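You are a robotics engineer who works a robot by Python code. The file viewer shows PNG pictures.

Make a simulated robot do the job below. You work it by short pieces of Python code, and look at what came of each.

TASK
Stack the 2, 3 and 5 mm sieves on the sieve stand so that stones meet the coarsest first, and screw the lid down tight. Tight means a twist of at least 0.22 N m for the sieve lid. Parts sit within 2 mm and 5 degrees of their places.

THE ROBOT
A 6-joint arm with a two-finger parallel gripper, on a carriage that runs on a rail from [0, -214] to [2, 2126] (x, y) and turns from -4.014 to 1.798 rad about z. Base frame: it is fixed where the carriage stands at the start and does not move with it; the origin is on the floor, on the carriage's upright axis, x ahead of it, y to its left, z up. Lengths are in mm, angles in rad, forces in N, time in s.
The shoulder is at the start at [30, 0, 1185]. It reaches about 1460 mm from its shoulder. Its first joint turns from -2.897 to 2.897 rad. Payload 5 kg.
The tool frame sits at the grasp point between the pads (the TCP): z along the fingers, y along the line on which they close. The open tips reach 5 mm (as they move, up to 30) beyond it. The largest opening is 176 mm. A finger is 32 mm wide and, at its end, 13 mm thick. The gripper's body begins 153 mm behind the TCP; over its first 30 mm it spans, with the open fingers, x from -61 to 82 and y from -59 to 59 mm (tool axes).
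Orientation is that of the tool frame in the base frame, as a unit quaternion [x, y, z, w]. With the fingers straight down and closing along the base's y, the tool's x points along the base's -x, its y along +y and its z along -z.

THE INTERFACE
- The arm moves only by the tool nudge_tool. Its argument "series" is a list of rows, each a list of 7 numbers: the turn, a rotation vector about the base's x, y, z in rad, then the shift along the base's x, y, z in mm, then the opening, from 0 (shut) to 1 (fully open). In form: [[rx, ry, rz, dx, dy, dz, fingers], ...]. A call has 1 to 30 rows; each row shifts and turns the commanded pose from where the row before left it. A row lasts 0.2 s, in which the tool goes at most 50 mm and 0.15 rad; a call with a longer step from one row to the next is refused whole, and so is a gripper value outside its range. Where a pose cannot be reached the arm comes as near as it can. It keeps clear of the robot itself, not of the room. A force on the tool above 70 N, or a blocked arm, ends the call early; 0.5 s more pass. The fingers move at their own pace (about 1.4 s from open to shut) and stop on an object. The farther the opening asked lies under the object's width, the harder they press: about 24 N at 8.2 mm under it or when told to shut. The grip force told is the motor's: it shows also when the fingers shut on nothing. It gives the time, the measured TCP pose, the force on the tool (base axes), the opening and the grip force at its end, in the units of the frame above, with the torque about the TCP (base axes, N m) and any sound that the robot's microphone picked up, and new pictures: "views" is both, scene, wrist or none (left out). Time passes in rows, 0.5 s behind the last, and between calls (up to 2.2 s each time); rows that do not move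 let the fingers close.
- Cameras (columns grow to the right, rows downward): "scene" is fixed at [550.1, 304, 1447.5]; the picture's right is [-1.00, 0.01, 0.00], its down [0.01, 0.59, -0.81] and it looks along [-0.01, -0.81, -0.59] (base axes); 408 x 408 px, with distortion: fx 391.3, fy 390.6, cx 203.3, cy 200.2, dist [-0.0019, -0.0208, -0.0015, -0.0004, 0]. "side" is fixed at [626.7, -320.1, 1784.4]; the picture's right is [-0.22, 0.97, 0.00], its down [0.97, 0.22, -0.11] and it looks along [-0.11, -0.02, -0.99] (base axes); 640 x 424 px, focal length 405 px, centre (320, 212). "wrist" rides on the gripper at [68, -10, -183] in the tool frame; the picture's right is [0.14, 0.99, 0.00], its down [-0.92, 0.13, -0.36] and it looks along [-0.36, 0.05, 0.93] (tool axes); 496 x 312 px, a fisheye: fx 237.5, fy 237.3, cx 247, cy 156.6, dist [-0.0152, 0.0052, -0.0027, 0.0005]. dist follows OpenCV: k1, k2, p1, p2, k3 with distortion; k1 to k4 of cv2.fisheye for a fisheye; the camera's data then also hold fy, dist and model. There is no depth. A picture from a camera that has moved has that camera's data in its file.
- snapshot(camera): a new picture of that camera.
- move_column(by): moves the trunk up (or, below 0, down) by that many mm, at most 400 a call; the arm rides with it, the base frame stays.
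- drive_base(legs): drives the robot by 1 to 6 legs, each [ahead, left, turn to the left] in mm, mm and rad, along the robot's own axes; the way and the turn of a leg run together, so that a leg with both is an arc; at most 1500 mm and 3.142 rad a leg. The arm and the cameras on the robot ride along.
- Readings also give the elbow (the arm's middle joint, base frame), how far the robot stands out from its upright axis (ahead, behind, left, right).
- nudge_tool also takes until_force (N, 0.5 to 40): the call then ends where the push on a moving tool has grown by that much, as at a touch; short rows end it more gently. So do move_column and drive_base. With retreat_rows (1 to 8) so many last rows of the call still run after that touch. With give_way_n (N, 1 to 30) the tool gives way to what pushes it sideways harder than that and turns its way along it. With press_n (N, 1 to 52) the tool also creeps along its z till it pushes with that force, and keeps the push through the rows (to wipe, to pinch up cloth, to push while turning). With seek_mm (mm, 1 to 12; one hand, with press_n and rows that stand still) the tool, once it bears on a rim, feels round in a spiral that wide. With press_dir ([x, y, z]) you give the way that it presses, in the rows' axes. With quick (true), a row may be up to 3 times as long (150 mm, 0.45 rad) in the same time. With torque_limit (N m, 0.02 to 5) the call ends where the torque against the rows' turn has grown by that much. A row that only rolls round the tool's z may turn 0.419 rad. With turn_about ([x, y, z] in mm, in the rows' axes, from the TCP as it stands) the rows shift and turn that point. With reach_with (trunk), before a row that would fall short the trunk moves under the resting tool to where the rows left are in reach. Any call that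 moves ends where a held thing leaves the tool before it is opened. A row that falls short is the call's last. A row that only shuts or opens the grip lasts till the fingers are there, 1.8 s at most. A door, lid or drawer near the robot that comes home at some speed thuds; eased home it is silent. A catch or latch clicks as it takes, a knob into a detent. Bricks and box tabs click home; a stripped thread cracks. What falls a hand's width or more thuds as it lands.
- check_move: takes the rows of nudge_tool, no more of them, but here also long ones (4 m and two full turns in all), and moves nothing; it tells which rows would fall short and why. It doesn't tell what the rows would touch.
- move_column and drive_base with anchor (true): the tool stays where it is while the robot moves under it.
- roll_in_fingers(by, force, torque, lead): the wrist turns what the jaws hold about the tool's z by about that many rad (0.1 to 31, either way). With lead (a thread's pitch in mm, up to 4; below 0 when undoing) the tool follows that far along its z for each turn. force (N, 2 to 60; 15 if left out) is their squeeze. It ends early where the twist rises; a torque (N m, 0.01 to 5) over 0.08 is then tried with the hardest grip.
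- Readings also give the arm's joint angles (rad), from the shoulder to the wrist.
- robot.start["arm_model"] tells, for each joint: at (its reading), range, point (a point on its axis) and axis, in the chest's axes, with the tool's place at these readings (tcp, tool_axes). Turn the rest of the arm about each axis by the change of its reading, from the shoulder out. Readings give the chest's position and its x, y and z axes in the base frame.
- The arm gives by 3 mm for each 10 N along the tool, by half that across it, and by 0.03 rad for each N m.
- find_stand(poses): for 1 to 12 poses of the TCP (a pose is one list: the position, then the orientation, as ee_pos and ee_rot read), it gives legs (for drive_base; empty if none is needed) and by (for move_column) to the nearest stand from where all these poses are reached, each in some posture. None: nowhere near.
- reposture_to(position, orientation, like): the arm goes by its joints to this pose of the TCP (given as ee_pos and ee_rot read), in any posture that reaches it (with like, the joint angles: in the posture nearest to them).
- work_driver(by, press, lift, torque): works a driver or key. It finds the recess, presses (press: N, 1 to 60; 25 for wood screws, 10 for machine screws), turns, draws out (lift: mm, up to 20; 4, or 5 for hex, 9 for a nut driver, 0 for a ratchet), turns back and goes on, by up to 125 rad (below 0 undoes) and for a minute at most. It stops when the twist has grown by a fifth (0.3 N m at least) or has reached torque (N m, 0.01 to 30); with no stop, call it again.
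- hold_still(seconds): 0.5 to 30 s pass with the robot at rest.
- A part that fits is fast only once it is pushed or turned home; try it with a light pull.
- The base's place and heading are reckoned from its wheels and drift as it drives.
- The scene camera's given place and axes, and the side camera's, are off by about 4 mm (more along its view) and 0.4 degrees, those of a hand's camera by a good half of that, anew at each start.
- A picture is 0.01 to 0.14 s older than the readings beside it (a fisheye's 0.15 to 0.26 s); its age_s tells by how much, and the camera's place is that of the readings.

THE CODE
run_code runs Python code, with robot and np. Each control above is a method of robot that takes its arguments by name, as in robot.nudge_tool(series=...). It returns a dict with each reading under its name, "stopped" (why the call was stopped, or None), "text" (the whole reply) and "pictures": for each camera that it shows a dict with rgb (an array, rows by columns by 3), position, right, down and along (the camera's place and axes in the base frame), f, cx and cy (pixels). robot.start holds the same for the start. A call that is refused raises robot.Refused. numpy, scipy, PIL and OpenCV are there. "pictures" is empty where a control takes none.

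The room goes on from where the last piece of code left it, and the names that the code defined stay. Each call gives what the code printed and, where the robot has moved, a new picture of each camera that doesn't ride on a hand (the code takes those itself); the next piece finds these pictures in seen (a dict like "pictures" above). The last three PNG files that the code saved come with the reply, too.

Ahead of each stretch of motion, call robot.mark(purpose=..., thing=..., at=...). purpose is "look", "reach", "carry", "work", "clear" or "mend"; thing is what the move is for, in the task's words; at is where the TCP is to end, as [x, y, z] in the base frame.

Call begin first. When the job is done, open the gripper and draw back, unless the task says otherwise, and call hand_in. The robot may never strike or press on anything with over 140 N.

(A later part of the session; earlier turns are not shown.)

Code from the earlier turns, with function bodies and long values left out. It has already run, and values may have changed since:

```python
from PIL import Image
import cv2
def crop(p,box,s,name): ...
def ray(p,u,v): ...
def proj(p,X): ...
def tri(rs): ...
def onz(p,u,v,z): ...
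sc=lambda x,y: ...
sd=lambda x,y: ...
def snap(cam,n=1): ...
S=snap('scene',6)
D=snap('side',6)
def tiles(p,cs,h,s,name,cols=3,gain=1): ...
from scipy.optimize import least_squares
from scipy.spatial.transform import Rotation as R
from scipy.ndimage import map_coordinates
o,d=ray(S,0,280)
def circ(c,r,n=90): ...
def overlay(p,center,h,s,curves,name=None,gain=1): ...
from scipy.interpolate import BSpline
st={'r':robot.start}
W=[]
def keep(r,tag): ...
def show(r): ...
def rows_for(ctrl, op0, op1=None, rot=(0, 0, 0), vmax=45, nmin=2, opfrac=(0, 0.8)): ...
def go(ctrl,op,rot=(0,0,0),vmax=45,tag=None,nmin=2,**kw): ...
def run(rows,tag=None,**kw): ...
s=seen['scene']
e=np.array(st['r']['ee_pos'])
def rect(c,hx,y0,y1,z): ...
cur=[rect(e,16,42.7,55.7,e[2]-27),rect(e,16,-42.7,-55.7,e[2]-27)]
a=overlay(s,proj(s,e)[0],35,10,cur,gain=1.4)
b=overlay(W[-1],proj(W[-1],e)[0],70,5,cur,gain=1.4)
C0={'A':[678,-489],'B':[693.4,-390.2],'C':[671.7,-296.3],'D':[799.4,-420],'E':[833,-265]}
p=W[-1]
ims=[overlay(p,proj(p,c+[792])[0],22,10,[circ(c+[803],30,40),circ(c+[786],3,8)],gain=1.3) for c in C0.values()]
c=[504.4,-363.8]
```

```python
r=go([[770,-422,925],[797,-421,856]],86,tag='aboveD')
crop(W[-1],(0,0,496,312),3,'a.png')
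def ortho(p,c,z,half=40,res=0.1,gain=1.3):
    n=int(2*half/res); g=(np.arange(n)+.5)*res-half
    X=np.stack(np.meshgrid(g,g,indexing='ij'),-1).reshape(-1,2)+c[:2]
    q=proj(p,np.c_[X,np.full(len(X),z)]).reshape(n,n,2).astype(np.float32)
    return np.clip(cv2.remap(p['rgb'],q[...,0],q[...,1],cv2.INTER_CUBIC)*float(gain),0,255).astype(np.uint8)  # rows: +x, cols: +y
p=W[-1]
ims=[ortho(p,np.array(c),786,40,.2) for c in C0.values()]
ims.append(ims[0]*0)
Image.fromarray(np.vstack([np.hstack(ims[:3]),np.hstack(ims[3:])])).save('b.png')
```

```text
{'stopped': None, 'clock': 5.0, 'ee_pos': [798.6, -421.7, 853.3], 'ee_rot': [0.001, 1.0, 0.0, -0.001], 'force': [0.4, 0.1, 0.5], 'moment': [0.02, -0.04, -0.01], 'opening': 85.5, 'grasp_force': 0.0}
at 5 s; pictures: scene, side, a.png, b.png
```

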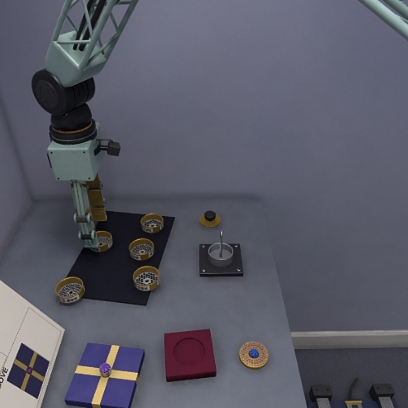

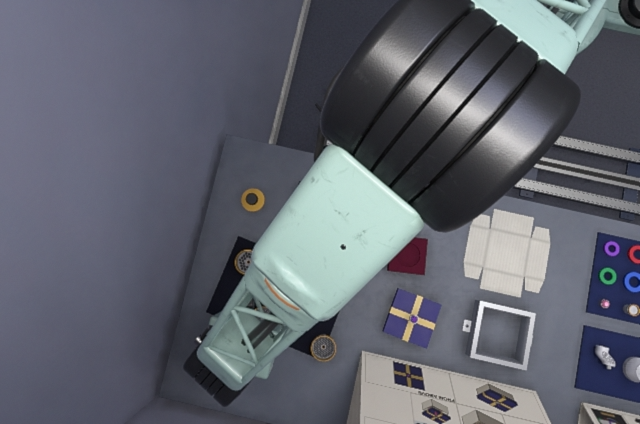

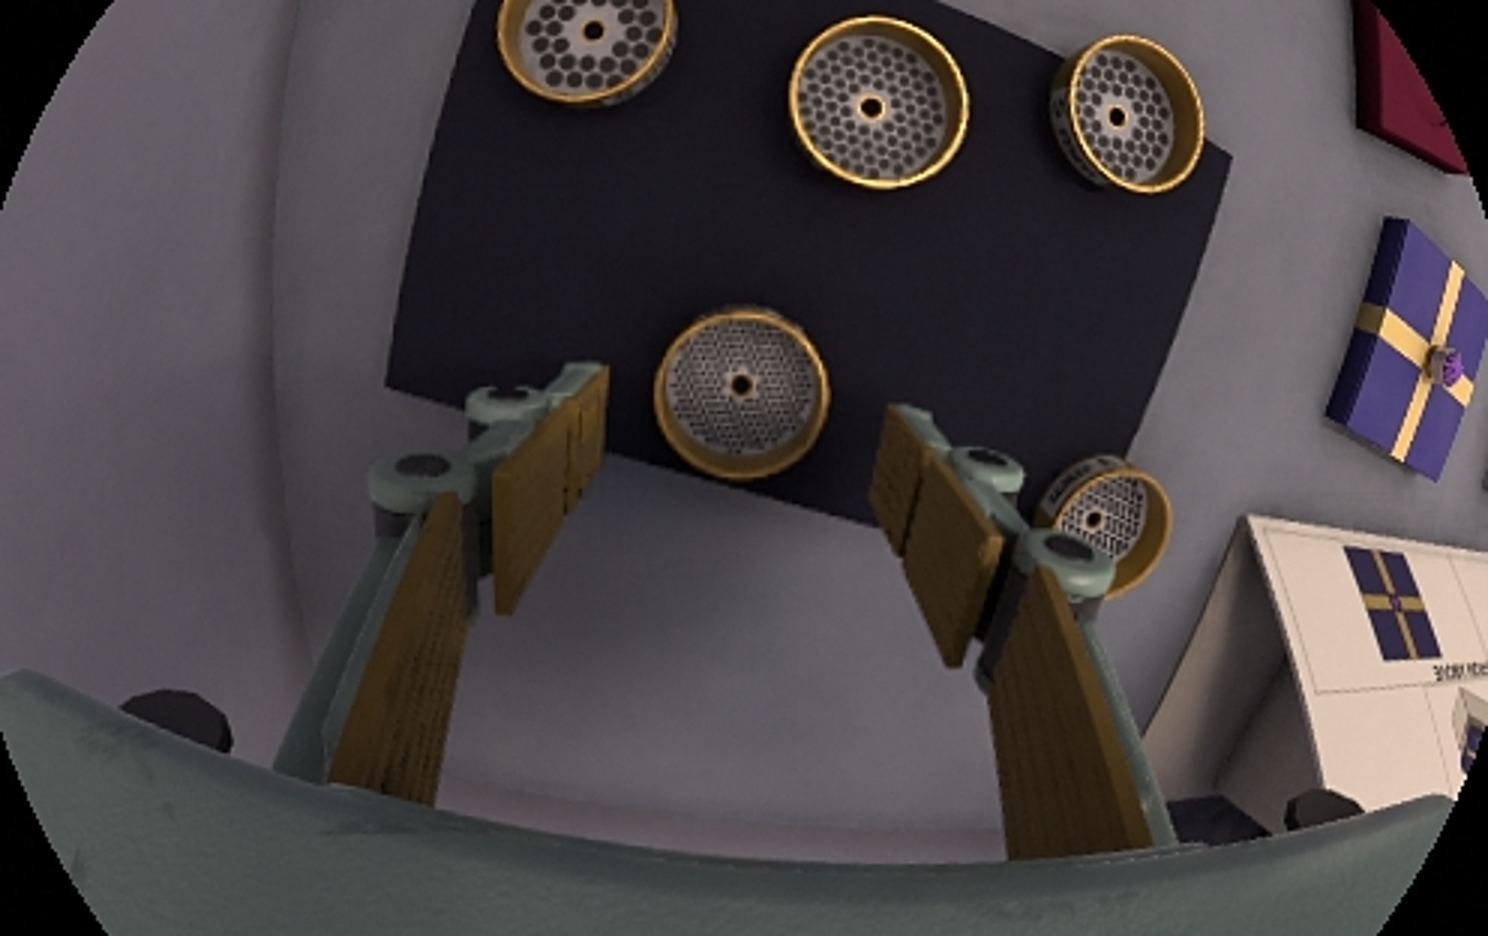

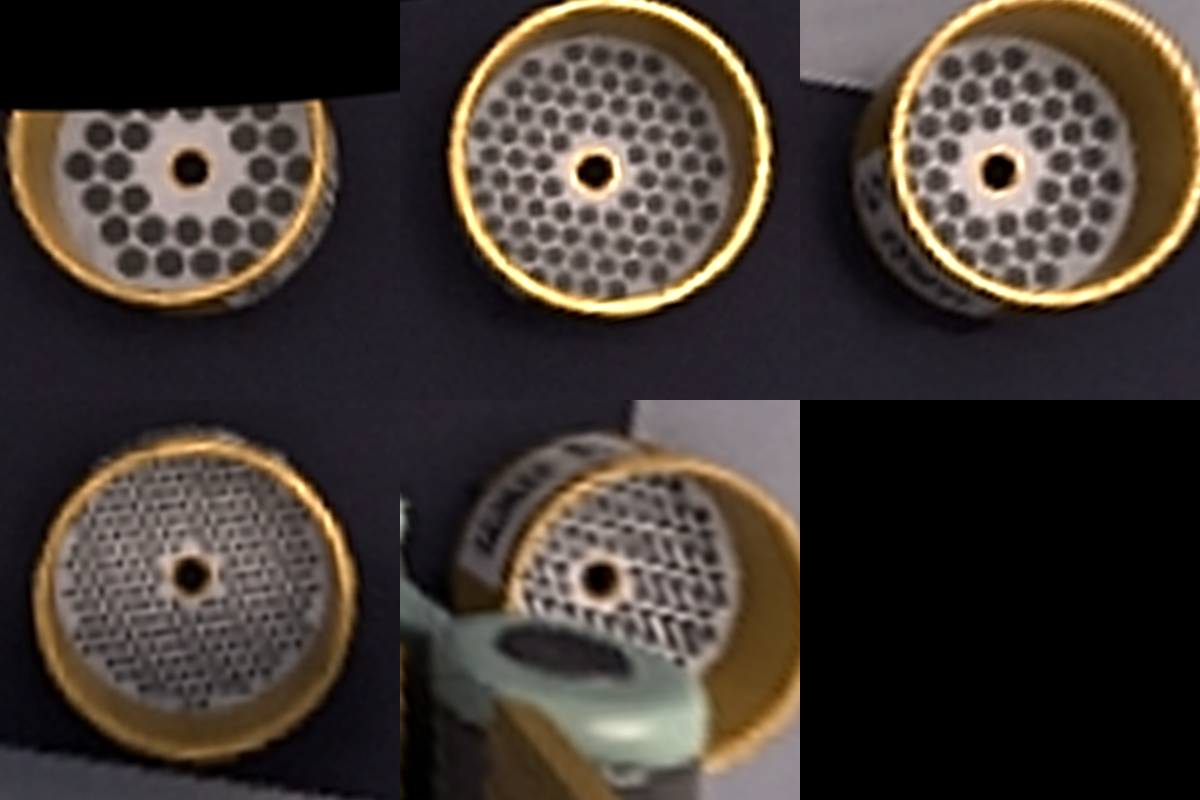

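```python
p=W[-1]
def dark_centre(p,uv,rad):
    g=p['rgb'].astype(float)[...,0]; uv=np.array(uv,float)
    for it in range(8):
        t=np.linspace(-rad,rad,41); U,V=np.meshgrid(t,t); m=U**2+V**2<=rad**2
        I=map_coordinates(g,[V+uv[1],U+uv[0]],order=3)
        lo=I[m].min(); hi=np.percentile(I[m],75)
        w=np.clip((lo+hi)/2+0.15*(hi-lo)-I,0,0.3*(hi-lo))*m
        uv=uv+np.array([(w*U).sum(),(w*V).sum()])/w.sum()
    return uv
G={'A':[672,-491],'B':[687.6,-391.2],'C':[666,-296.7],'D':[794.5,-422],'E':[828.6,-265]}
obs={}
for k,c in G.items():
    obs[k]={'aboveD':dark_centre(p,proj(p,c+[786])[0],4.0),'pass':dark_centre(W[1],proj(W[1],C0[k]+[786])[0]+[-.4,-.6],2.5),
      'scene':dark_centre(S,proj(S,C0[k]+[786])[0],2.0),'side':dark_centre(D,proj(D,C0[k]+[786])[0],2.2)}
    X,e=tri([ray(p,*obs[k]['aboveD']),ray(W[1],*obs[k]['pass'])]); X2,e2=tri([ray(S,*obs[k]['scene']),ray(D,*obs[k]['side'])])
    print(k,X.round(1),np.round(e,1),X2.round(1),onz(p,*obs[k]['aboveD'],784).round(1))
    # hex-lattice search
    c3=onz(p,*obs[k]['aboveD'],784)
    u0,v0=np.round(obs[k]['aboveD']).astype(int)
    px=[(u,v) for u in range(u0-28,u0+29) for v in range(max(0,v0-28),v0+29)]
    XY=np.array([onz(p,u,v,784)[:2] for u,v in px])-c3[:2]; I=np.array([p['rgb'][v,u].astype(float) for u,v in px])
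    rr=np.linalg.norm(XY,axis=1); m=(rr>8)&(rr<22)&(I[:,0]-I[:,2]<30)&(I[:,1]-I[:,0]<3)
    XY=XY[m]; I=I[m].mean(1); I-=I.mean()
    res=[]
    for pit in np.arange(1.8,9,.025):
        kk=4*np.pi/np.sqrt(3)/pit; a=np.radians(np.arange(0,180,.5))
        F=np.abs(np.exp(1j*kk*(XY@np.stack([np.cos(a),np.sin(a)]))).T@I)/len(I)
        res.append((np.cbrt(F.reshape(3,-1).prod(0)).max(),pit))
    b=max(res); print('   pitch',round(b[1],3),'hole',round(b[1]/1.25,2),'amp',round(b[0],1))
print(st['r']['text'])
```

```text
A [ 672.8 -490.3  790. ] [0.4 0.4] [ 678.1 -488.8  786.1] [ 671.3 -491.3  784. ]
   pitch 7.225 hole 5.78 amp 9.2
B [ 688.5 -391.9  790.5] [0.1 0.1] [ 693.5 -389.7  786.2] [ 687.4 -390.8  784. ]
   pitch 5.3 hole 4.24 amp 10.0
C [ 667.3 -298.7  790.7] [0.3 0.3] [ 672.2 -296.4  785.7] [ 665.6 -295.5  784. ]
   pitch 6.25 hole 5.0 amp 11.5
D [ 793.1 -422.2  792.3] [0.3 0.3] [ 799.6 -419.8  785.3] [ 795.2 -421.7  784. ]
   pitch 3.275 hole 2.62 amp 4.2
E [ 826.7 -268.6  792.3] [0.4 0.4] [ 833.4 -265.   785. ] [ 829.7 -263.7  784. ]
   pitch 4.325 hole 3.46 amp 5.8
clock: 5.0
ee_pos: [798.6, -421.7, 853.3]
ee_rot: [0.001, 1.0, 0.0, -0.001]
force: [0.4, 0.1, 0.5]
moment: [0.02, -0.04, -0.01]
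opening: 85.5
grasp_force: 0.0
joint angles: [0.501, 0.942, 0.0, 1.536, -0.002, 0.665, -0.497]
elbow: [511.6, -265.3, 1533.2]
joints allow a turn about the tool's z of: [3.491, -2.443]
trunk travel left (down, up): [-152.0, 198.0]
robot x, y, heading: [-0.4, -1.0, 0.0]
stands out: [871.0, 247.0, 2356.0, 494.0]
chest position: [0.5, 0.8, 1184.3]
chest axes: [[1.0, 0.0, 0.0], [0.0, 1.0, 0.0], [0.0, 0.0, 1.0]]
at 5 s; pictures: none, as the robot has not moved
```

```python
def edge_fit(p,c,r,chan,sign,span=2.5,n=120,tmask=None,minamp=8):
    # returns image points of strongest radial edge near circle (c,r)
    t=np.linspace(0,2*np.pi,n,endpoint=False); out=[]
    g=chan(p['rgb'].astype(float)); s=np.arange(-span,span+.01,.05)
    for a in t:
        if tmask is not None and not tmask(np.degrees(a)): continue
        X=np.array(c)+np.outer(r+s,[np.cos(a),np.sin(a),0]); q=proj(p,X)
        if q.min()<1 or q[:,0].max()>g.shape[1]-2 or q[:,1].max()>g.shape[0]-2: continue
        I=cv2.remap(g.astype(np.float32),q[None,:,0].astype(np.float32),q[None,:,1].astype(np.float32),cv2.INTER_CUBIC)[0]
        from scipy.ndimage import gaussian_filter1d
        dI=gaussian_filter1d(I.astype(float),8,order=1,mode='nearest')*sign/.05; j=np.argmax(dI)
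        if 3<j<len(s)-4 and dI[j]>minamp: out.append(q[j])
    return np.array(out)
def fit_circle(p,q,z):
    XY=np.array([onz(p,u,v,z)[:2] for u,v in q])
    f=lambda x:np.linalg.norm(XY-x[:2],axis=1)-x[2]
    s=least_squares(f,np.r_[XY.mean(0),30],loss='cauchy',f_scale=.25); return s.x,np.median(np.abs(f(s.x))),len(q)
red=lambda a:a[...,0]
p=W[-1]
for k in 'BCD':
    h=onz(p,*obs[k]['aboveD'],789)
    q=edge_fit(p,h+[0,0,18],29.5,red,-1,span=2)
    print(k,h.round(1))
    for z in(805,807,809,811): print('  ',z,[np.round(x,2) for x in fit_circle(p,q,z)])
def unwrap(p,c,z0,z1,r=30,gain=1.5):
    a0=np.arctan2(p['position'][1]-c[1],p['position'][0]-c[0])
    a=a0+np.linspace(-1.3,1.3,624); z=np.linspace(z1,z0,int((z1-z0)*8))
    A,Z=np.meshgrid(a,z); X=np.stack([c[0]+r*np.cos(A),c[1]+r*np.sin(A),Z],-1).reshape(-1,3)
    q=proj(p,X).reshape(*A.shape,2).astype(np.float32)
    return np.clip(cv2.remap(p['rgb'],q[...,0],q[...,1],cv2.INTER_CUBIC)*gain,0,255).astype(np.uint8)
rows=[]
for k in 'DEC':
    rows.append(np.hstack([unwrap(W[1],onz(W[1],*obs[k]['pass'],789),783,813),unwrap(p,onz(p,*obs[k]['aboveD'],789),783,813)]))
Image.fromarray(np.vstack(rows)).save('a.png')
s=seen['scene']; SD=s; e=np.array(st['r']['ee_pos'])
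cur=[rect(e,16,42.7,55.7,e[2]-27),rect(e,16,-42.7,-55.7,e[2]-27),circ([794,-422,807],30),circ([794,-422,789],3,8)]
overlay(s,proj(s,e-[0,0,30])[0],35,14,cur,'b.png',gain=1.6);
```

```text
B [ 688.3 -391.6  789. ]
   805 [array([ 687.93, -391.25,   29.36]), np.float64(0.09), np.int64(120)]
   807 [array([ 688.31, -391.58,   29.11]), np.float64(0.09), np.int64(120)]
   809 [array([ 688.68, -391.92,   28.85]), np.float64(0.09), np.int64(120)]
   811 [array([ 689.05, -392.25,   28.6 ]), np.float64(0.09), np.int64(120)]
C [ 666.9 -298.1  789. ]
   805 [array([ 666.29, -296.94,   29.31]), np.float64(0.1), np.int64(120)]
   807 [array([ 666.85, -298.08,   29.06]), np.float64(0.1), np.int64(120)]
   809 [array([ 667.41, -299.22,   28.8 ]), np.float64(0.1), np.int64(120)]
   811 [array([ 667.97, -300.37,   28.55]), np.float64(0.1), np.int64(120)]
D [ 793.9 -421.8  789. ]
   805 [array([ 794.3 , -421.73,   29.52]), np.float64(0.16), np.int64(120)]
   807 [array([ 793.76, -421.8 ,   29.26]), np.float64(0.15), np.int64(120)]
   809 [array([ 793.22, -421.87,   29.01]), np.float64(0.15), np.int64(120)]
   811 [array([ 792.68, -421.94,   28.76]), np.float64(0.15), np.int64(120)]
at 5 s; pictures: a.png, b.png
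```

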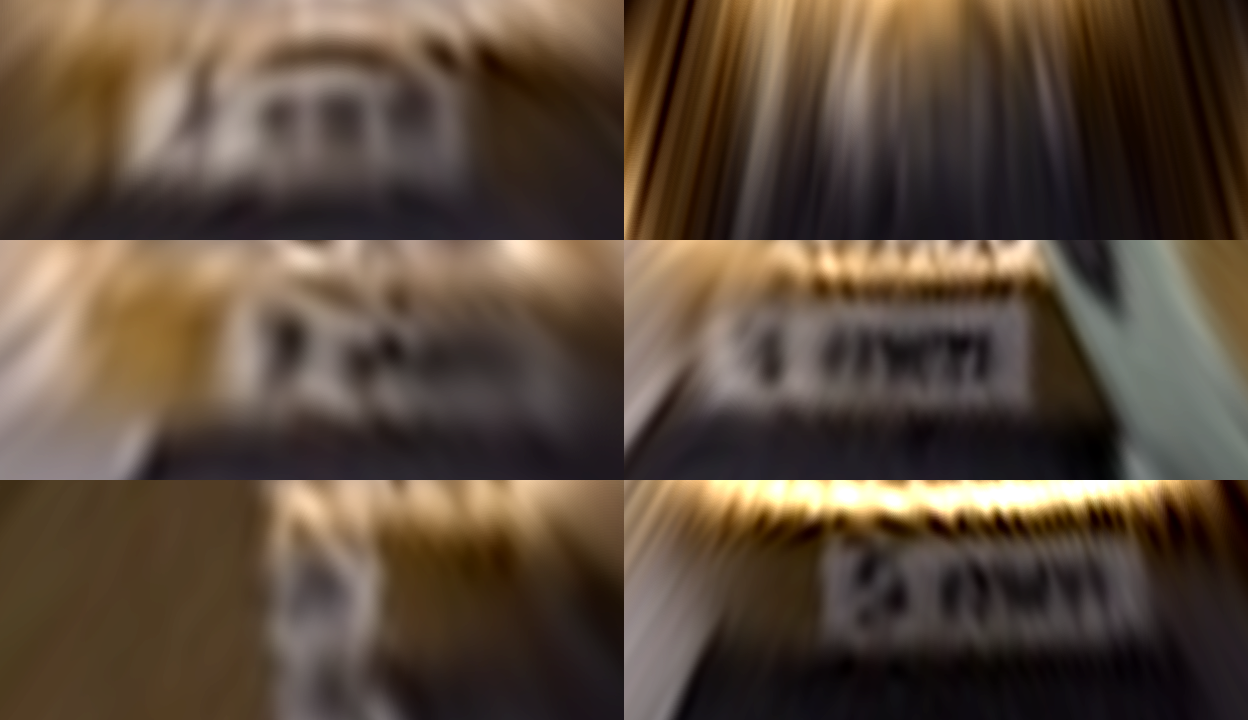

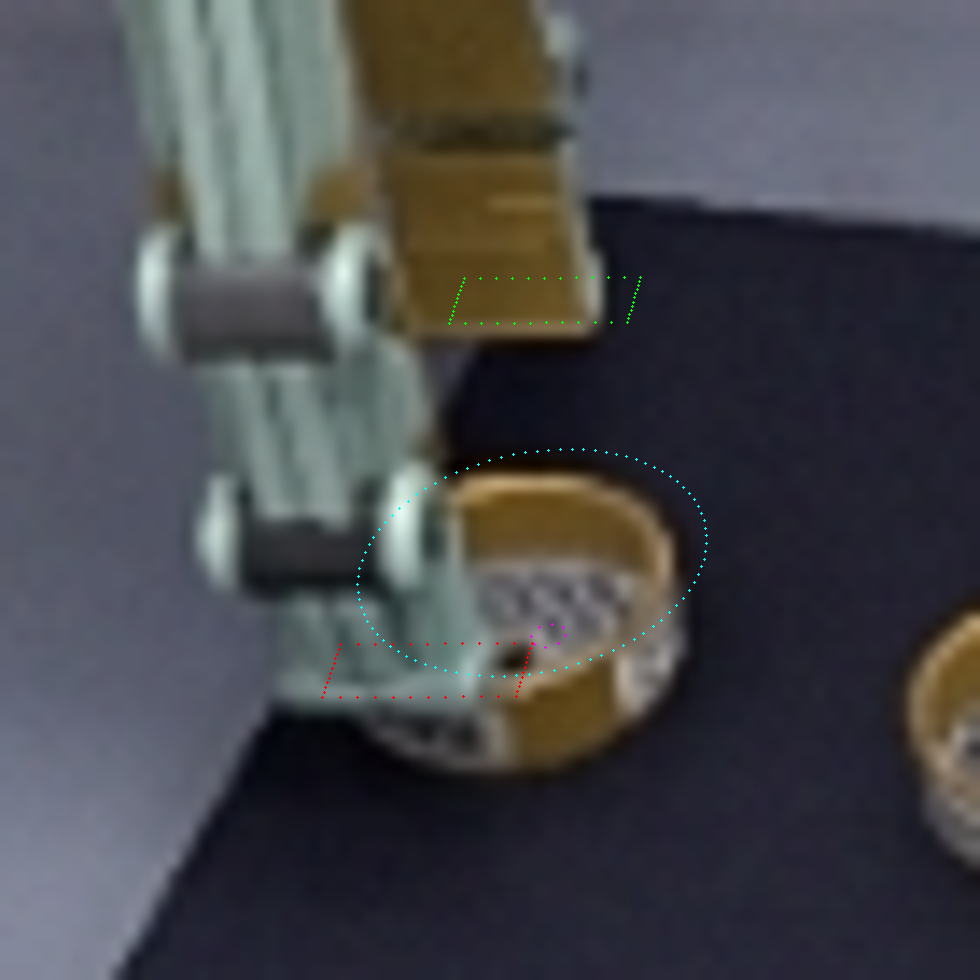

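```python
robot.mark(purpose='reach',thing='2 mm sieve',at=[793.4,-422.4,822])
rows=rows_for([st['r']['ee_pos'],[793.4,-422.4,840],[793.4,-422.4,822]],72,vmax=12)
r=run(rows,'atD')
def sieve_meas(p,guess,rad=4.6,rr=29.2,tm=lambda a:(a<50 or a>310 or 130<a<230)):
    uv=dark_centre(p,proj(p,guess)[0],rad); h=onz(p,*uv,guess[2])
    q=edge_fit(p,h+[0,0,18],rr,red,-1,span=2,tmask=tm)
    x,e,n=fit_circle(p,q,guess[2]+18)
    return uv,h,x,e,n
print(sieve_meas(W[-1],[793.9,-421.8,789]))
p=W[-1]; e=np.array(r['ee_pos']); o=r['opening']/2
cur=[rect(e,16,o,o+13,e[2]-28),rect(e,16,-o,-o-13,e[2]-28),circ([794,-422,807],29.2),circ([794,-422,789],3,8)]
s=snap('scene')
Image.fromarray(np.hstack([overlay(s,proj(s,e-[0,0,20])[0],35,10,cur,gain=1.6),overlay(p,proj(p,e-[0,0,20])[0],70,5,cur,gain=1.4)])).save('a.png')
```

```text
{'stopped': None, 'clock': 6.3, 'ee_pos': [794.6, -424.0, 825.9], 'ee_rot': [0.001, 1.0, 0.0, -0.001], 'force': [-0.3, 1.6, 0.6], 'moment': [-0.01, 0.0, 0.01], 'opening': 71.6, 'grasp_force': 0.0}
(array([248.85235761, 141.76756021]), array([ 794.11324396, -420.28234938,  789.        ]), array([ 794.14900749, -420.3659538 ,   29.29845817]), np.float64(0.15397273713810833), 66)
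at 6 s; pictures: scene, side, a.png
```

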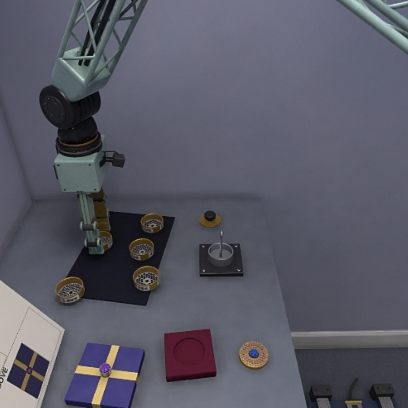

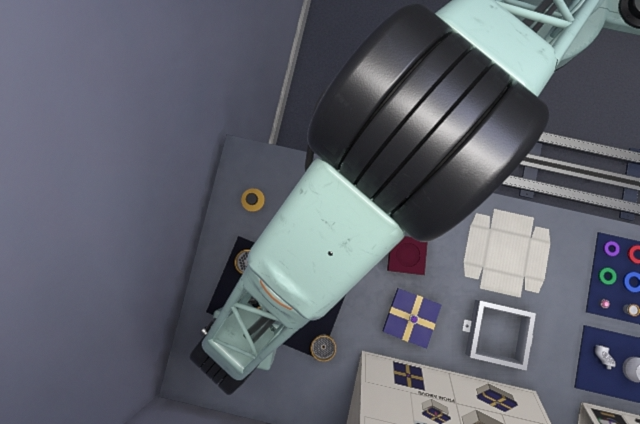

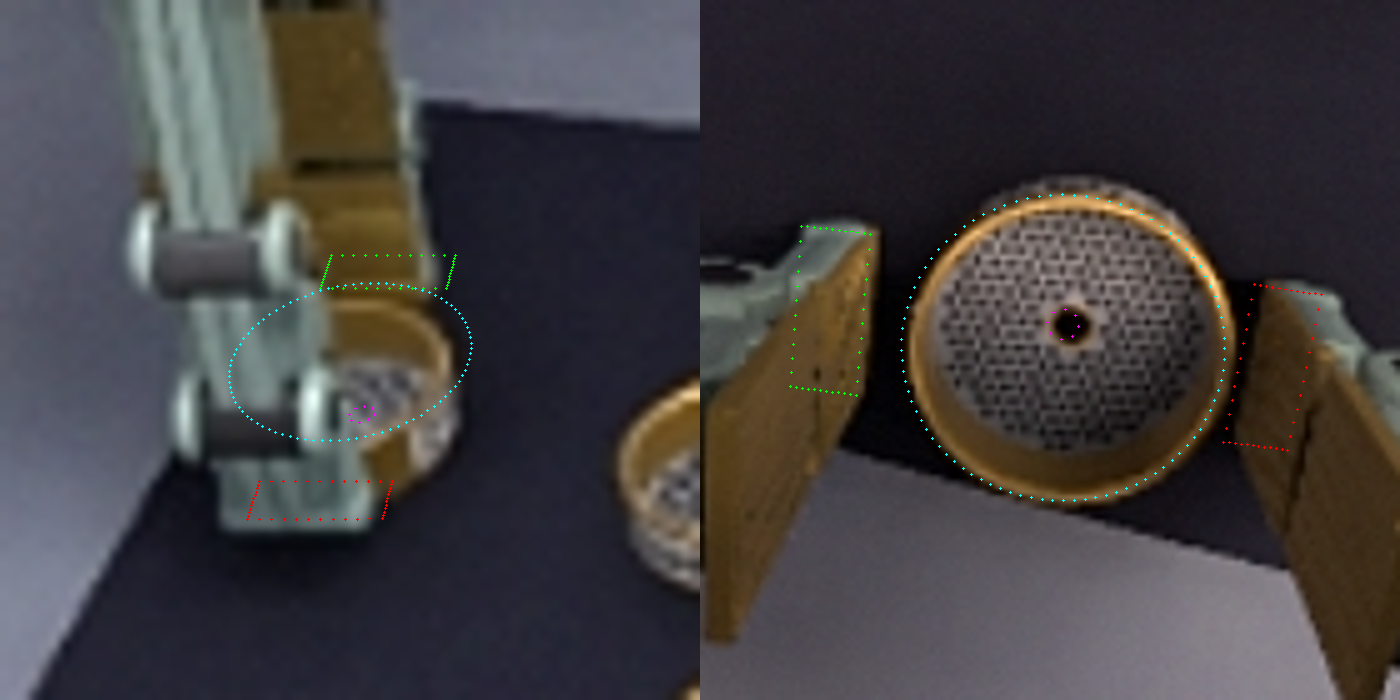

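```python
am=robot.start['arm_model']
def fk(q):
    T=np.eye(4)
    for i in range(7):
        ax=np.array(am['axis'][i]); 
        if not ax.any(): continue
        Rm=R.from_rotvec(ax/np.linalg.norm(ax)*(q[i]-am['at'][i])).as_matrix(); pt=np.array(am['point'][i])
        M=np.eye(4); M[:3,:3]=Rm; M[:3,3]=pt-Rm@pt; T=T@M
    return T[:3,:3]@am['tcp']+T[:3,3]+[.5,.8,1184.3], R.from_matrix(T[:3,:3]).as_rotvec()
qs=[robot.start['joint angles'],[0.75,0.543,0,2.096,-0.005,0.504,-0.744],[0.501,0.942,0,1.536,-0.002,0.665,-0.497],st['r']['joint angles']]
for p,q in zip(W,qs):
    Rt=R.from_quat(p['ee_rot'])
    print(p['tag'],q,[x.round(4) for x in fk(q)],p['ee_pos'],Rt.inv().apply(p['position']-p['ee_pos']).round(2),Rt.inv().apply(p['along']).round(4),Rt.inv().apply(p['right']).round(4))
for i in range(3):
    r=robot.snapshot(camera='wrist'); p=r['pictures']['wrist']; print(r.keys(),p['position'],p['along'],sieve_meas(p,[794,-420.3,789])[:2])
```

```text
start [1.084, 0.267, 0.0, 2.297, 0.0, 0.578, -1.084] [array([ 268.6282, -449.2585, 1096.454 ]), array([ 0.0006,  0.0002, -0.0003])] [ 268.8 -449.7 1096.5] [  69.08  -10.94 -183.4 ] [-0.3579  0.0498  0.9324] [0.1409 0.99   0.0012]
pass [0.75, 0.543, 0, 2.096, -0.005, 0.504, -0.744] [array([ 497.9291, -435.911 ,  993.6244]), array([-0.0006,  0.0027, -0.0019])] [ 497.6 -438.1  994.9] [  68.65   -8.1  -182.85] [-0.3574  0.0497  0.9326] [ 1.371e-01  9.905e-01 -2.000e-04]
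aboveD [0.501, 0.942, 0, 1.536, -0.002, 0.665, -0.497] [array([ 798.9995, -420.6845,  854.0648]), array([-0.0002,  0.0019, -0.0027])] [ 798.6 -421.7  853.3] [  67.65   -8.43 -184.27] [-0.3595  0.0499  0.9318] [0.1403 0.9901 0.0011]
atD [0.506, 0.972, 0.0, 1.546, -0.002, 0.625, -0.503] [array([ 793.5238, -422.6354,  824.6292]), array([-0.0002,  0.0019, -0.0017])] [ 794.6 -424.   825.9] [  69.45   -7.54 -182.86] [-0.3588  0.0492  0.9321] [1.378e-01 9.904e-01 8.000e-04]
dict_keys(['stopped', 'text', 'taken', 'pictures']) [ 725.5 -431.4 1008.9] [ 0.357   0.0485 -0.9328] (array([248.86099664, 141.76577436]), array([ 794.11029788, -420.27429513,  789.        ]))
dict_keys(['stopped', 'text', 'taken', 'pictures']) [ 725.5 -431.4 1008.9] [ 0.357   0.0485 -0.9328] (array([248.86726524, 141.77340376]), array([ 794.11717208, -420.26719297,  789.        ]))
dict_keys(['stopped', 'text', 'taken', 'pictures']) [ 725.5 -431.4 1008.9] [ 0.357   0.0485 -0.9328] (array([248.85948015, 141.77125931]), array([ 794.11603671, -420.27498016,  789.        ]))
at 6 s; pictures: none, as the robot has not moved
```

```python
def tcp():
    r=st['r']; a=[np.array(r['ee_pos']),fk(r['joint angles'])[0]]; w=[1,2]
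    return np.average(a,0,w)
r=run([[0,0,0,-.2,1.6,-1.8,72/176],[0,0,0,0,.8,-1.0,72/176],[0,0,0,0,0,0,47/176]],'gripD')
print(tcp())
print(sieve_meas(W[-1],[793.9,-421,789]))
p=W[-1]; e=tcp(); o=r['opening']/2
cur=[rect(e,16,o,o+13,e[2]-29),rect(e,16,-o,-o-13,e[2]-29)]
s=snap('scene')
Image.fromarray(np.hstack([overlay(s,proj(s,e-[0,0,20])[0],35,10,[],gain=1.6),overlay(p,proj(p,e-[0,0,20])[0],70,5,cur,gain=1.4)])).save('a.png')
```

```text
{'stopped': None, 'clock': 7.3, 'ee_pos': [794.2, -419.0, 822.2], 'ee_rot': [0.001, 1.0, -0.001, -0.001], 'force': [-1.2, 0.2, 0.0], 'moment': [-0.02, 0.02, 0.01], 'opening': 57.3, 'grasp_force': 23.3}
[ 794.42727076 -418.6211684   822.57944495]
(array([246.8471126 , 142.19509989]), array([ 795.80279181, -418.62788442,  789.        ]), array([ 795.88483083, -418.41899241,   29.33259261]), np.float64(0.157835254511566), 66)
at 7 s; pictures: scene, side, a.png
```

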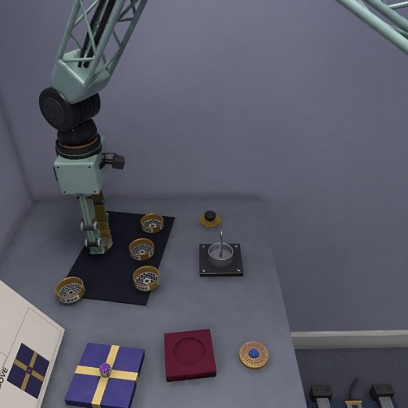

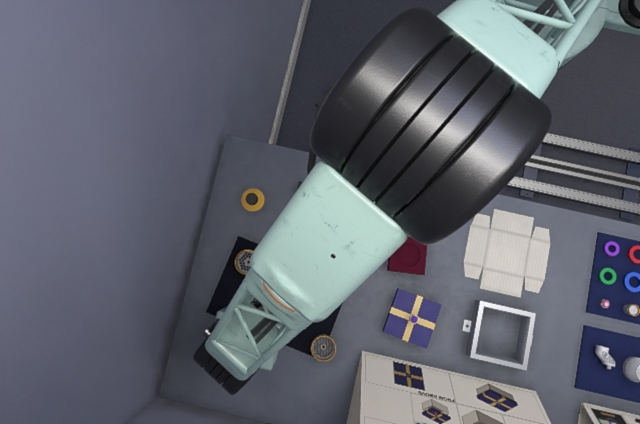

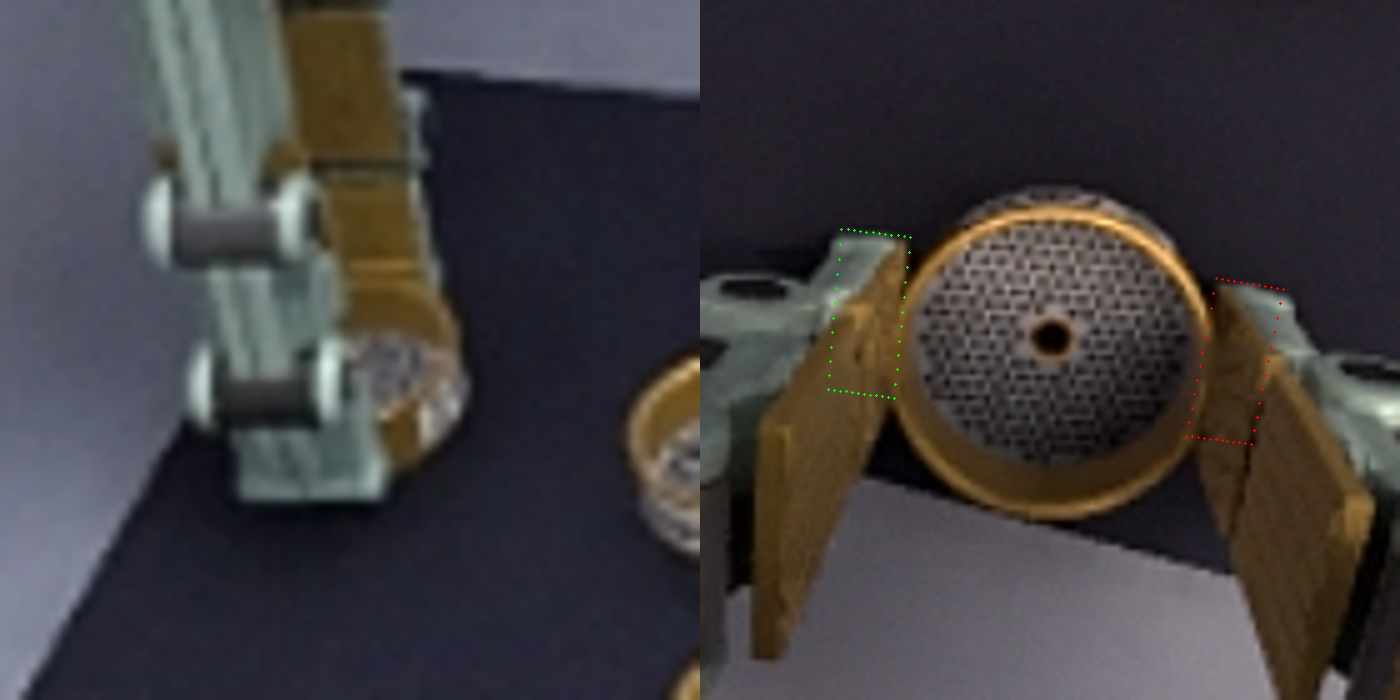

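```python
st['cmd']=np.array([793.7,-418.5,822.1])
def run(rows,tag=None,**kw):
    rows=[[float(x) for x in r] for r in rows]
    r=robot.nudge_tool(series=rows,**kw); st['r']=r; show(r)
    if r['stopped'] or 'press_n' in kw or 'give_way_n' in kw: st['cmd']=tcp()
    else: st['cmd']=st['cmd']+np.array(rows)[:,3:6].sum(0)
    print('  cmd',st['cmd'].round(1),'fk',[x.round(4) for x in fk(r['joint angles'])])
    if tag:
        p=keep(robot.snapshot(camera='wrist'),tag); p['rgb']=snap('wrist',3)['rgb']; p['q']=r['joint angles']; p['cmd']=st['cmd'].copy()
        print('  cam',p['position'])
    return r
def go(ctrl,op,rot=(0,0,0),vmax=45,tag=None,nmin=2,**kw):
    return run(rows_for([st['cmd']]+list(ctrl),op,rot=rot,vmax=vmax,nmin=nmin),tag,**kw)
robot.mark(purpose='carry',thing='2 mm sieve',at=[501,-365,848])
r=go([[794,-419,895],[690,-395,940],[541,-365,930]],47,tag='nearRod1')
crop(W[-1],(0,0,496,312),3,'a.png')
crop(W[-1],(190,50,310,190),8,'b.png')
```

```text
{'stopped': None, 'clock': 9.8, 'ee_pos': [539.7, -366.4, 930.3], 'ee_rot': [0.001, 1.0, -0.001, -0.001], 'force': [-0.1, 0.3, 0.1], 'moment': [0.02, 0.01, 0.02], 'opening': 57.3, 'grasp_force': 23.8}
  cmd [ 541. -365.  930.] fk [array([ 540.4371, -364.4651,  930.1978]), array([-0.0002,  0.0008, -0.0015])]
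wrist noise 2.678279710229596
  cam [ 471.7 -374.6 1114.5]
at 10 s; pictures: scene, side, a.png, b.png
```

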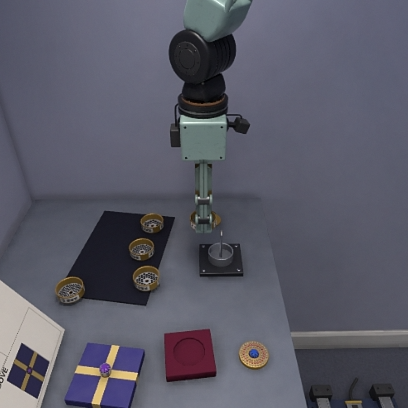

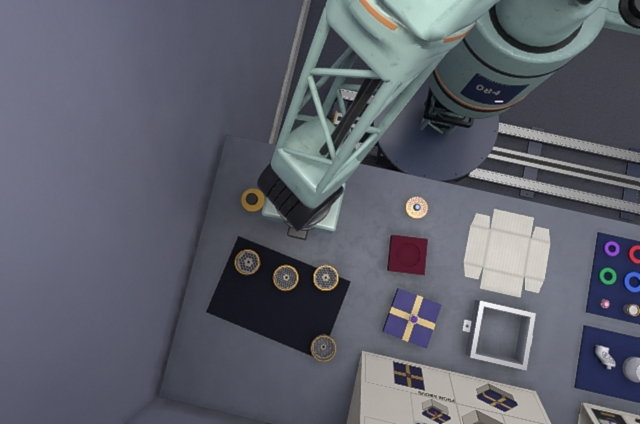

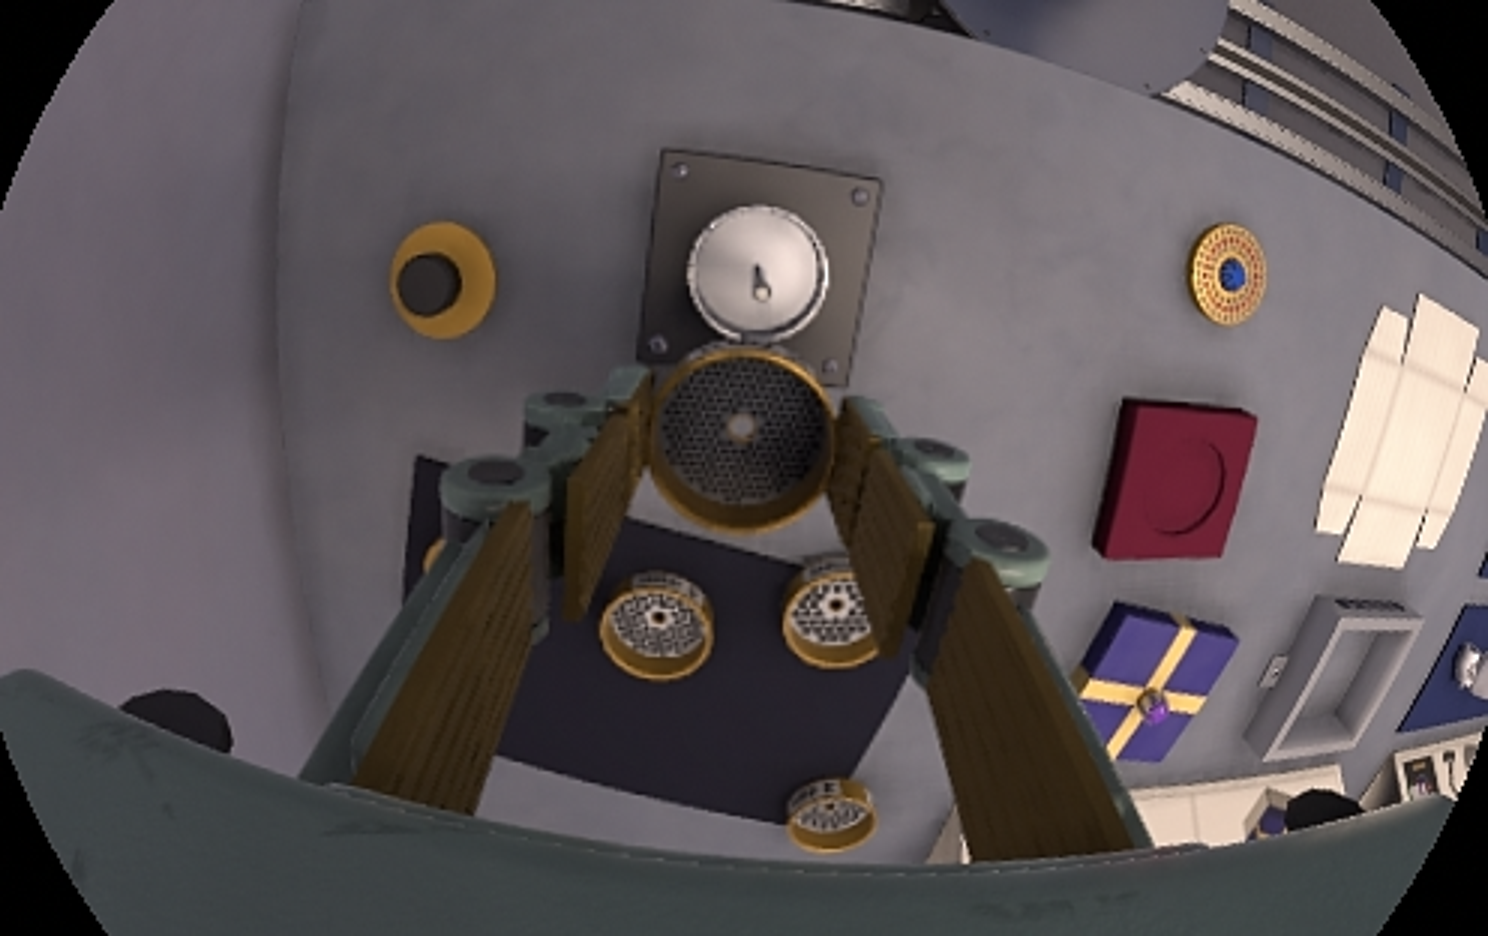

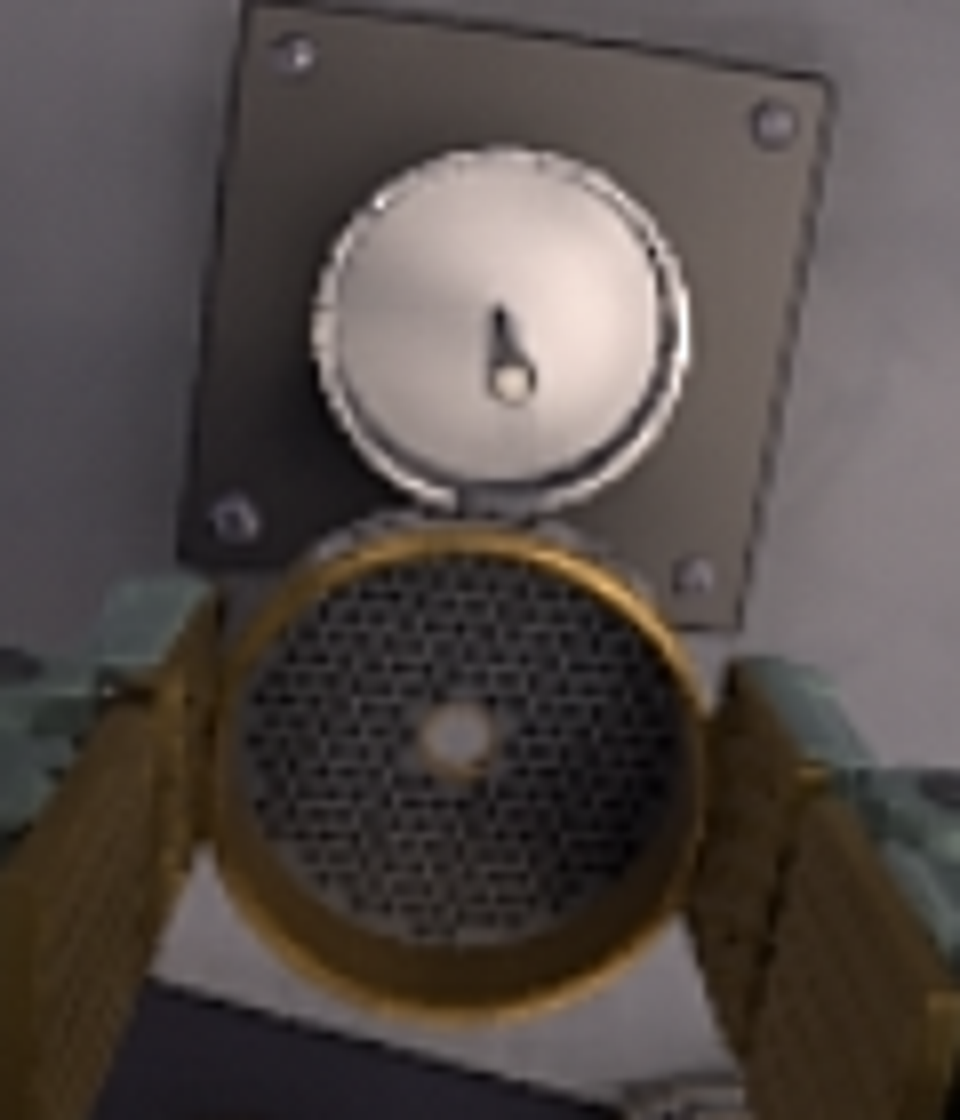

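```python
from scipy.ndimage import gaussian_filter1d
p=W[-1]; REF=p
cc=lambda x,y:(190+(x+.5)/8-.5,50+(y+.5)/8-.5)
scr=[cc(293,53),cc(775,123),cc(694,578),cc(234,517)]
for z in(790,793,796):
    X=np.array([onz(p,*s,z) for s in scr]); print(z,X.mean(0).round(2),np.linalg.norm(X-np.roll(X,1,0),axis=1).round(1))
for z in(870,875,880): print('tip',onz(p,*cc(513,384),z).round(2))
grey=lambda a:a.mean(-1)
q=edge_fit(p,[500,-365,815],29.3,grey,-1,span=3,tmask=lambda a:25<a<335)
for z in(812,815,818): print('pan',z,fit_circle(p,q,z))
def plate_fit(p,c=(500.3,-365.2),z=792,sides=(0,1,2),ymax=20,verbose=False):
    # dark chamfer line round the base plate: -x edge, +y edge, -y edge
    g=p['rgb'].astype(np.float32).mean(-1); s=np.arange(-4,4.01,.05); out=[]
    for nrm,ts in(((-1,0),np.linspace(-42,42,30)),((0,1),np.linspace(-42,ymax,24)),((0,-1),np.linspace(-42,ymax,24))):
        n=np.array(nrm+(0,)); t=np.array([abs(nrm[1]),abs(nrm[0]),0]); prof=[]
        for a in ts:
            X=np.array([c[0],c[1],z])+np.outer(50+s,n)+a*t; q=proj(p,X).astype(np.float32)
            prof.append(cv2.remap(g,q[None,:,0],q[None,:,1],cv2.INTER_CUBIC)[0])
        I=np.mean(prof,0); d=gaussian_filter1d(I.astype(float),6,order=1,mode='nearest'); out.append(50+s[np.argmax(d)])
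    return np.array([c[0]-out[0]+(out[1]+out[2])/2,c[1]+(out[1]-out[2])/2,(out[1]+out[2])/2,c[0]-out[0]])
print('plate',plate_fit(p),plate_fit(W[1]))
def held(p,depth=198.4,rr=29.3):
    z=p['position'][2]-depth; c=onz(p,247.2,148,z)
    for i in range(2):
        q=edge_fit(p,c,rr,lambda a:a[...,0]-a[...,2],-1,span=2.5,tmask=lambda a:(a<55 or a>305 or 125<a<235),minamp=3)
        x,e,n=fit_circle(p,q,z); c=np.r_[x[:2],z]
    return (x[:2]-p['position'][:2]).round(2),x.round(2),round(e,2),n
print(held(W[-2]),held(p))
print('hole',onz(p,*cc(455,738),p['position'][2]-216.4),cc(455,738))
s=snap('scene',3); crop(s,(175,190,255,285),11,'a.png')
```

```text
790 [ 498.58 -364.24  790.  ] [81.3 81.7 81.1 81.1]
793 [ 498.33 -364.33  793.  ] [80.6 80.9 80.3 80.4]
796 [ 498.09 -364.43  796.  ] [79.8 80.2 79.6 79.6]
tip [ 500.39 -363.88  870.  ]
tip [ 499.8 -364.1  875. ]
tip [ 499.22 -364.32  880.  ]
pan 812 (array([ 499.16412342, -364.21116895,   29.69908308]), np.float64(0.180050072526587), 103)
pan 815 (array([ 498.8917832 , -364.31434797,   29.40446127]), np.float64(0.17839371553966288), 103)
pan 818 (array([ 498.6194478 , -364.41752536,   29.10983993]), np.float64(0.17674153233832968), 103)
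plate [ 498.875 -364.025   50.475  448.4  ] [ 500.45 -365.25   50.85  449.6 ]
(array([68.4,  9.3]), array([ 795.3 , -418.6 ,   29.46]), np.float64(0.09), 74) (array([68.54,  9.26]), array([ 540.24, -365.34,   29.34]), np.float64(0.1), 74)
hole [ 540.08591085 -365.89161665  898.1       ] (246.4375, 141.8125)
scene noise 1.1585496980537207
at 10 s; pictures: a.png
```

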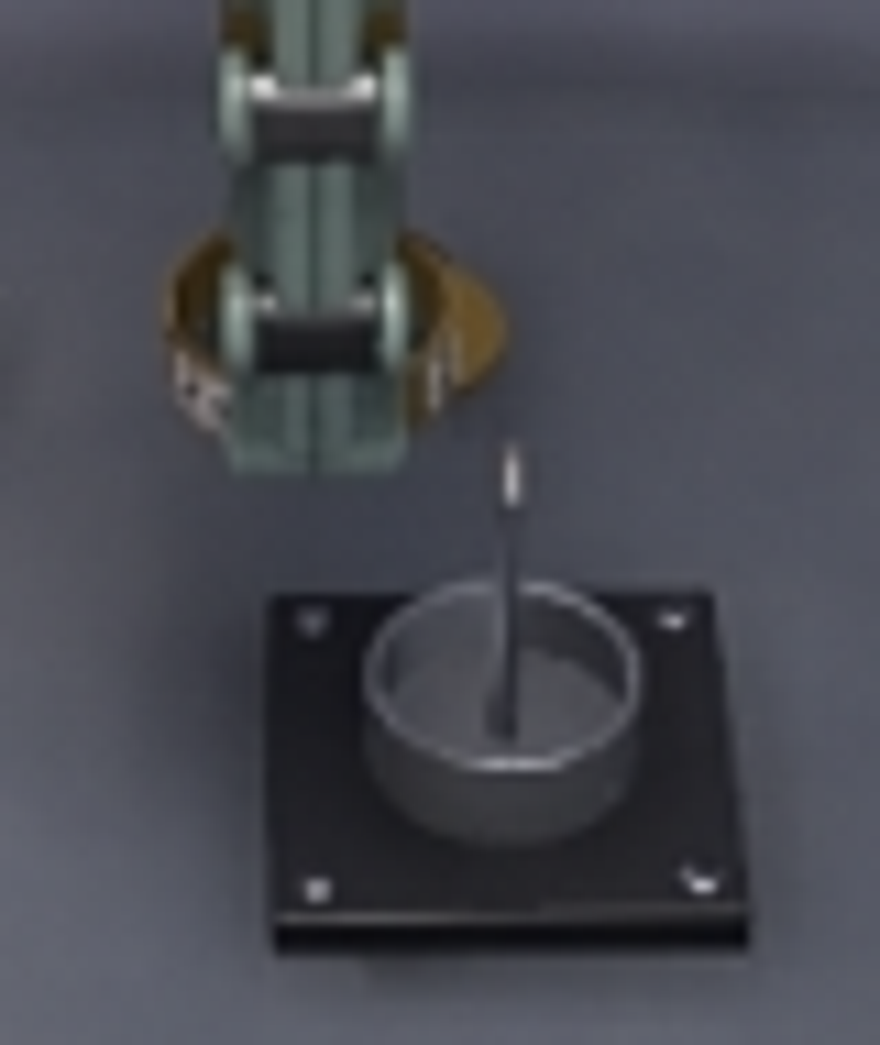

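```python
r=go([[502,-363.8,930],[500.0,-363.8,917]],47,vmax=20,tag='overRod1')
def align(p,zoff=0):
    pf=plate_fit(p,c=(499,-364.2),z=794); h=held(p)
    print('plate',pf.round(2),'held',h)
    return pf,h
align(REF); align(W[-1])
def wcrop(p,name,box=(190,70,310,190),s=8,g=.7):
    crop((255*(p['rgb']/255.)**g).astype(np.uint8),box,s,name)
wcrop(W[-1],'b.png')
```

```text
{'stopped': 'stopped in row 4: the held thing left the tool; the commanded pose is now the measured one', 'clock': 11.1, 'ee_pos': [498.2, -363.8, 917.7], 'ee_rot': [0.001, 1.0, 0.0, -0.001], 'force': [-0.3, 0.1, -0.1], 'moment': [0.0, 0.02, -0.03], 'opening': 46.9, 'grasp_force': 0.1}
  > stopped in row 4: the held thing left the tool; the commanded pose is now the measured one
  cmd [ 500.1 -363.5  917.3] fk [array([ 501.1235, -363.3387,  917.1208]), array([-0.0013, -0.0008, -0.0024])]
wrist noise 1.4144333750540499
  cam [ 432.5 -371.9 1100.2]
plate [ 498.7  -364.1    50.15  448.55] held (array([68.54,  9.26]), array([ 540.24, -365.34,   29.34]), np.float64(0.1), 74)
plate [ 498.45 -364.15   49.7   448.75] held (array([52.79,  6.48]), array([ 485.29, -365.42,   26.81]), np.float64(0.03), 20)
at 11 s; pictures: scene, side, b.png
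```

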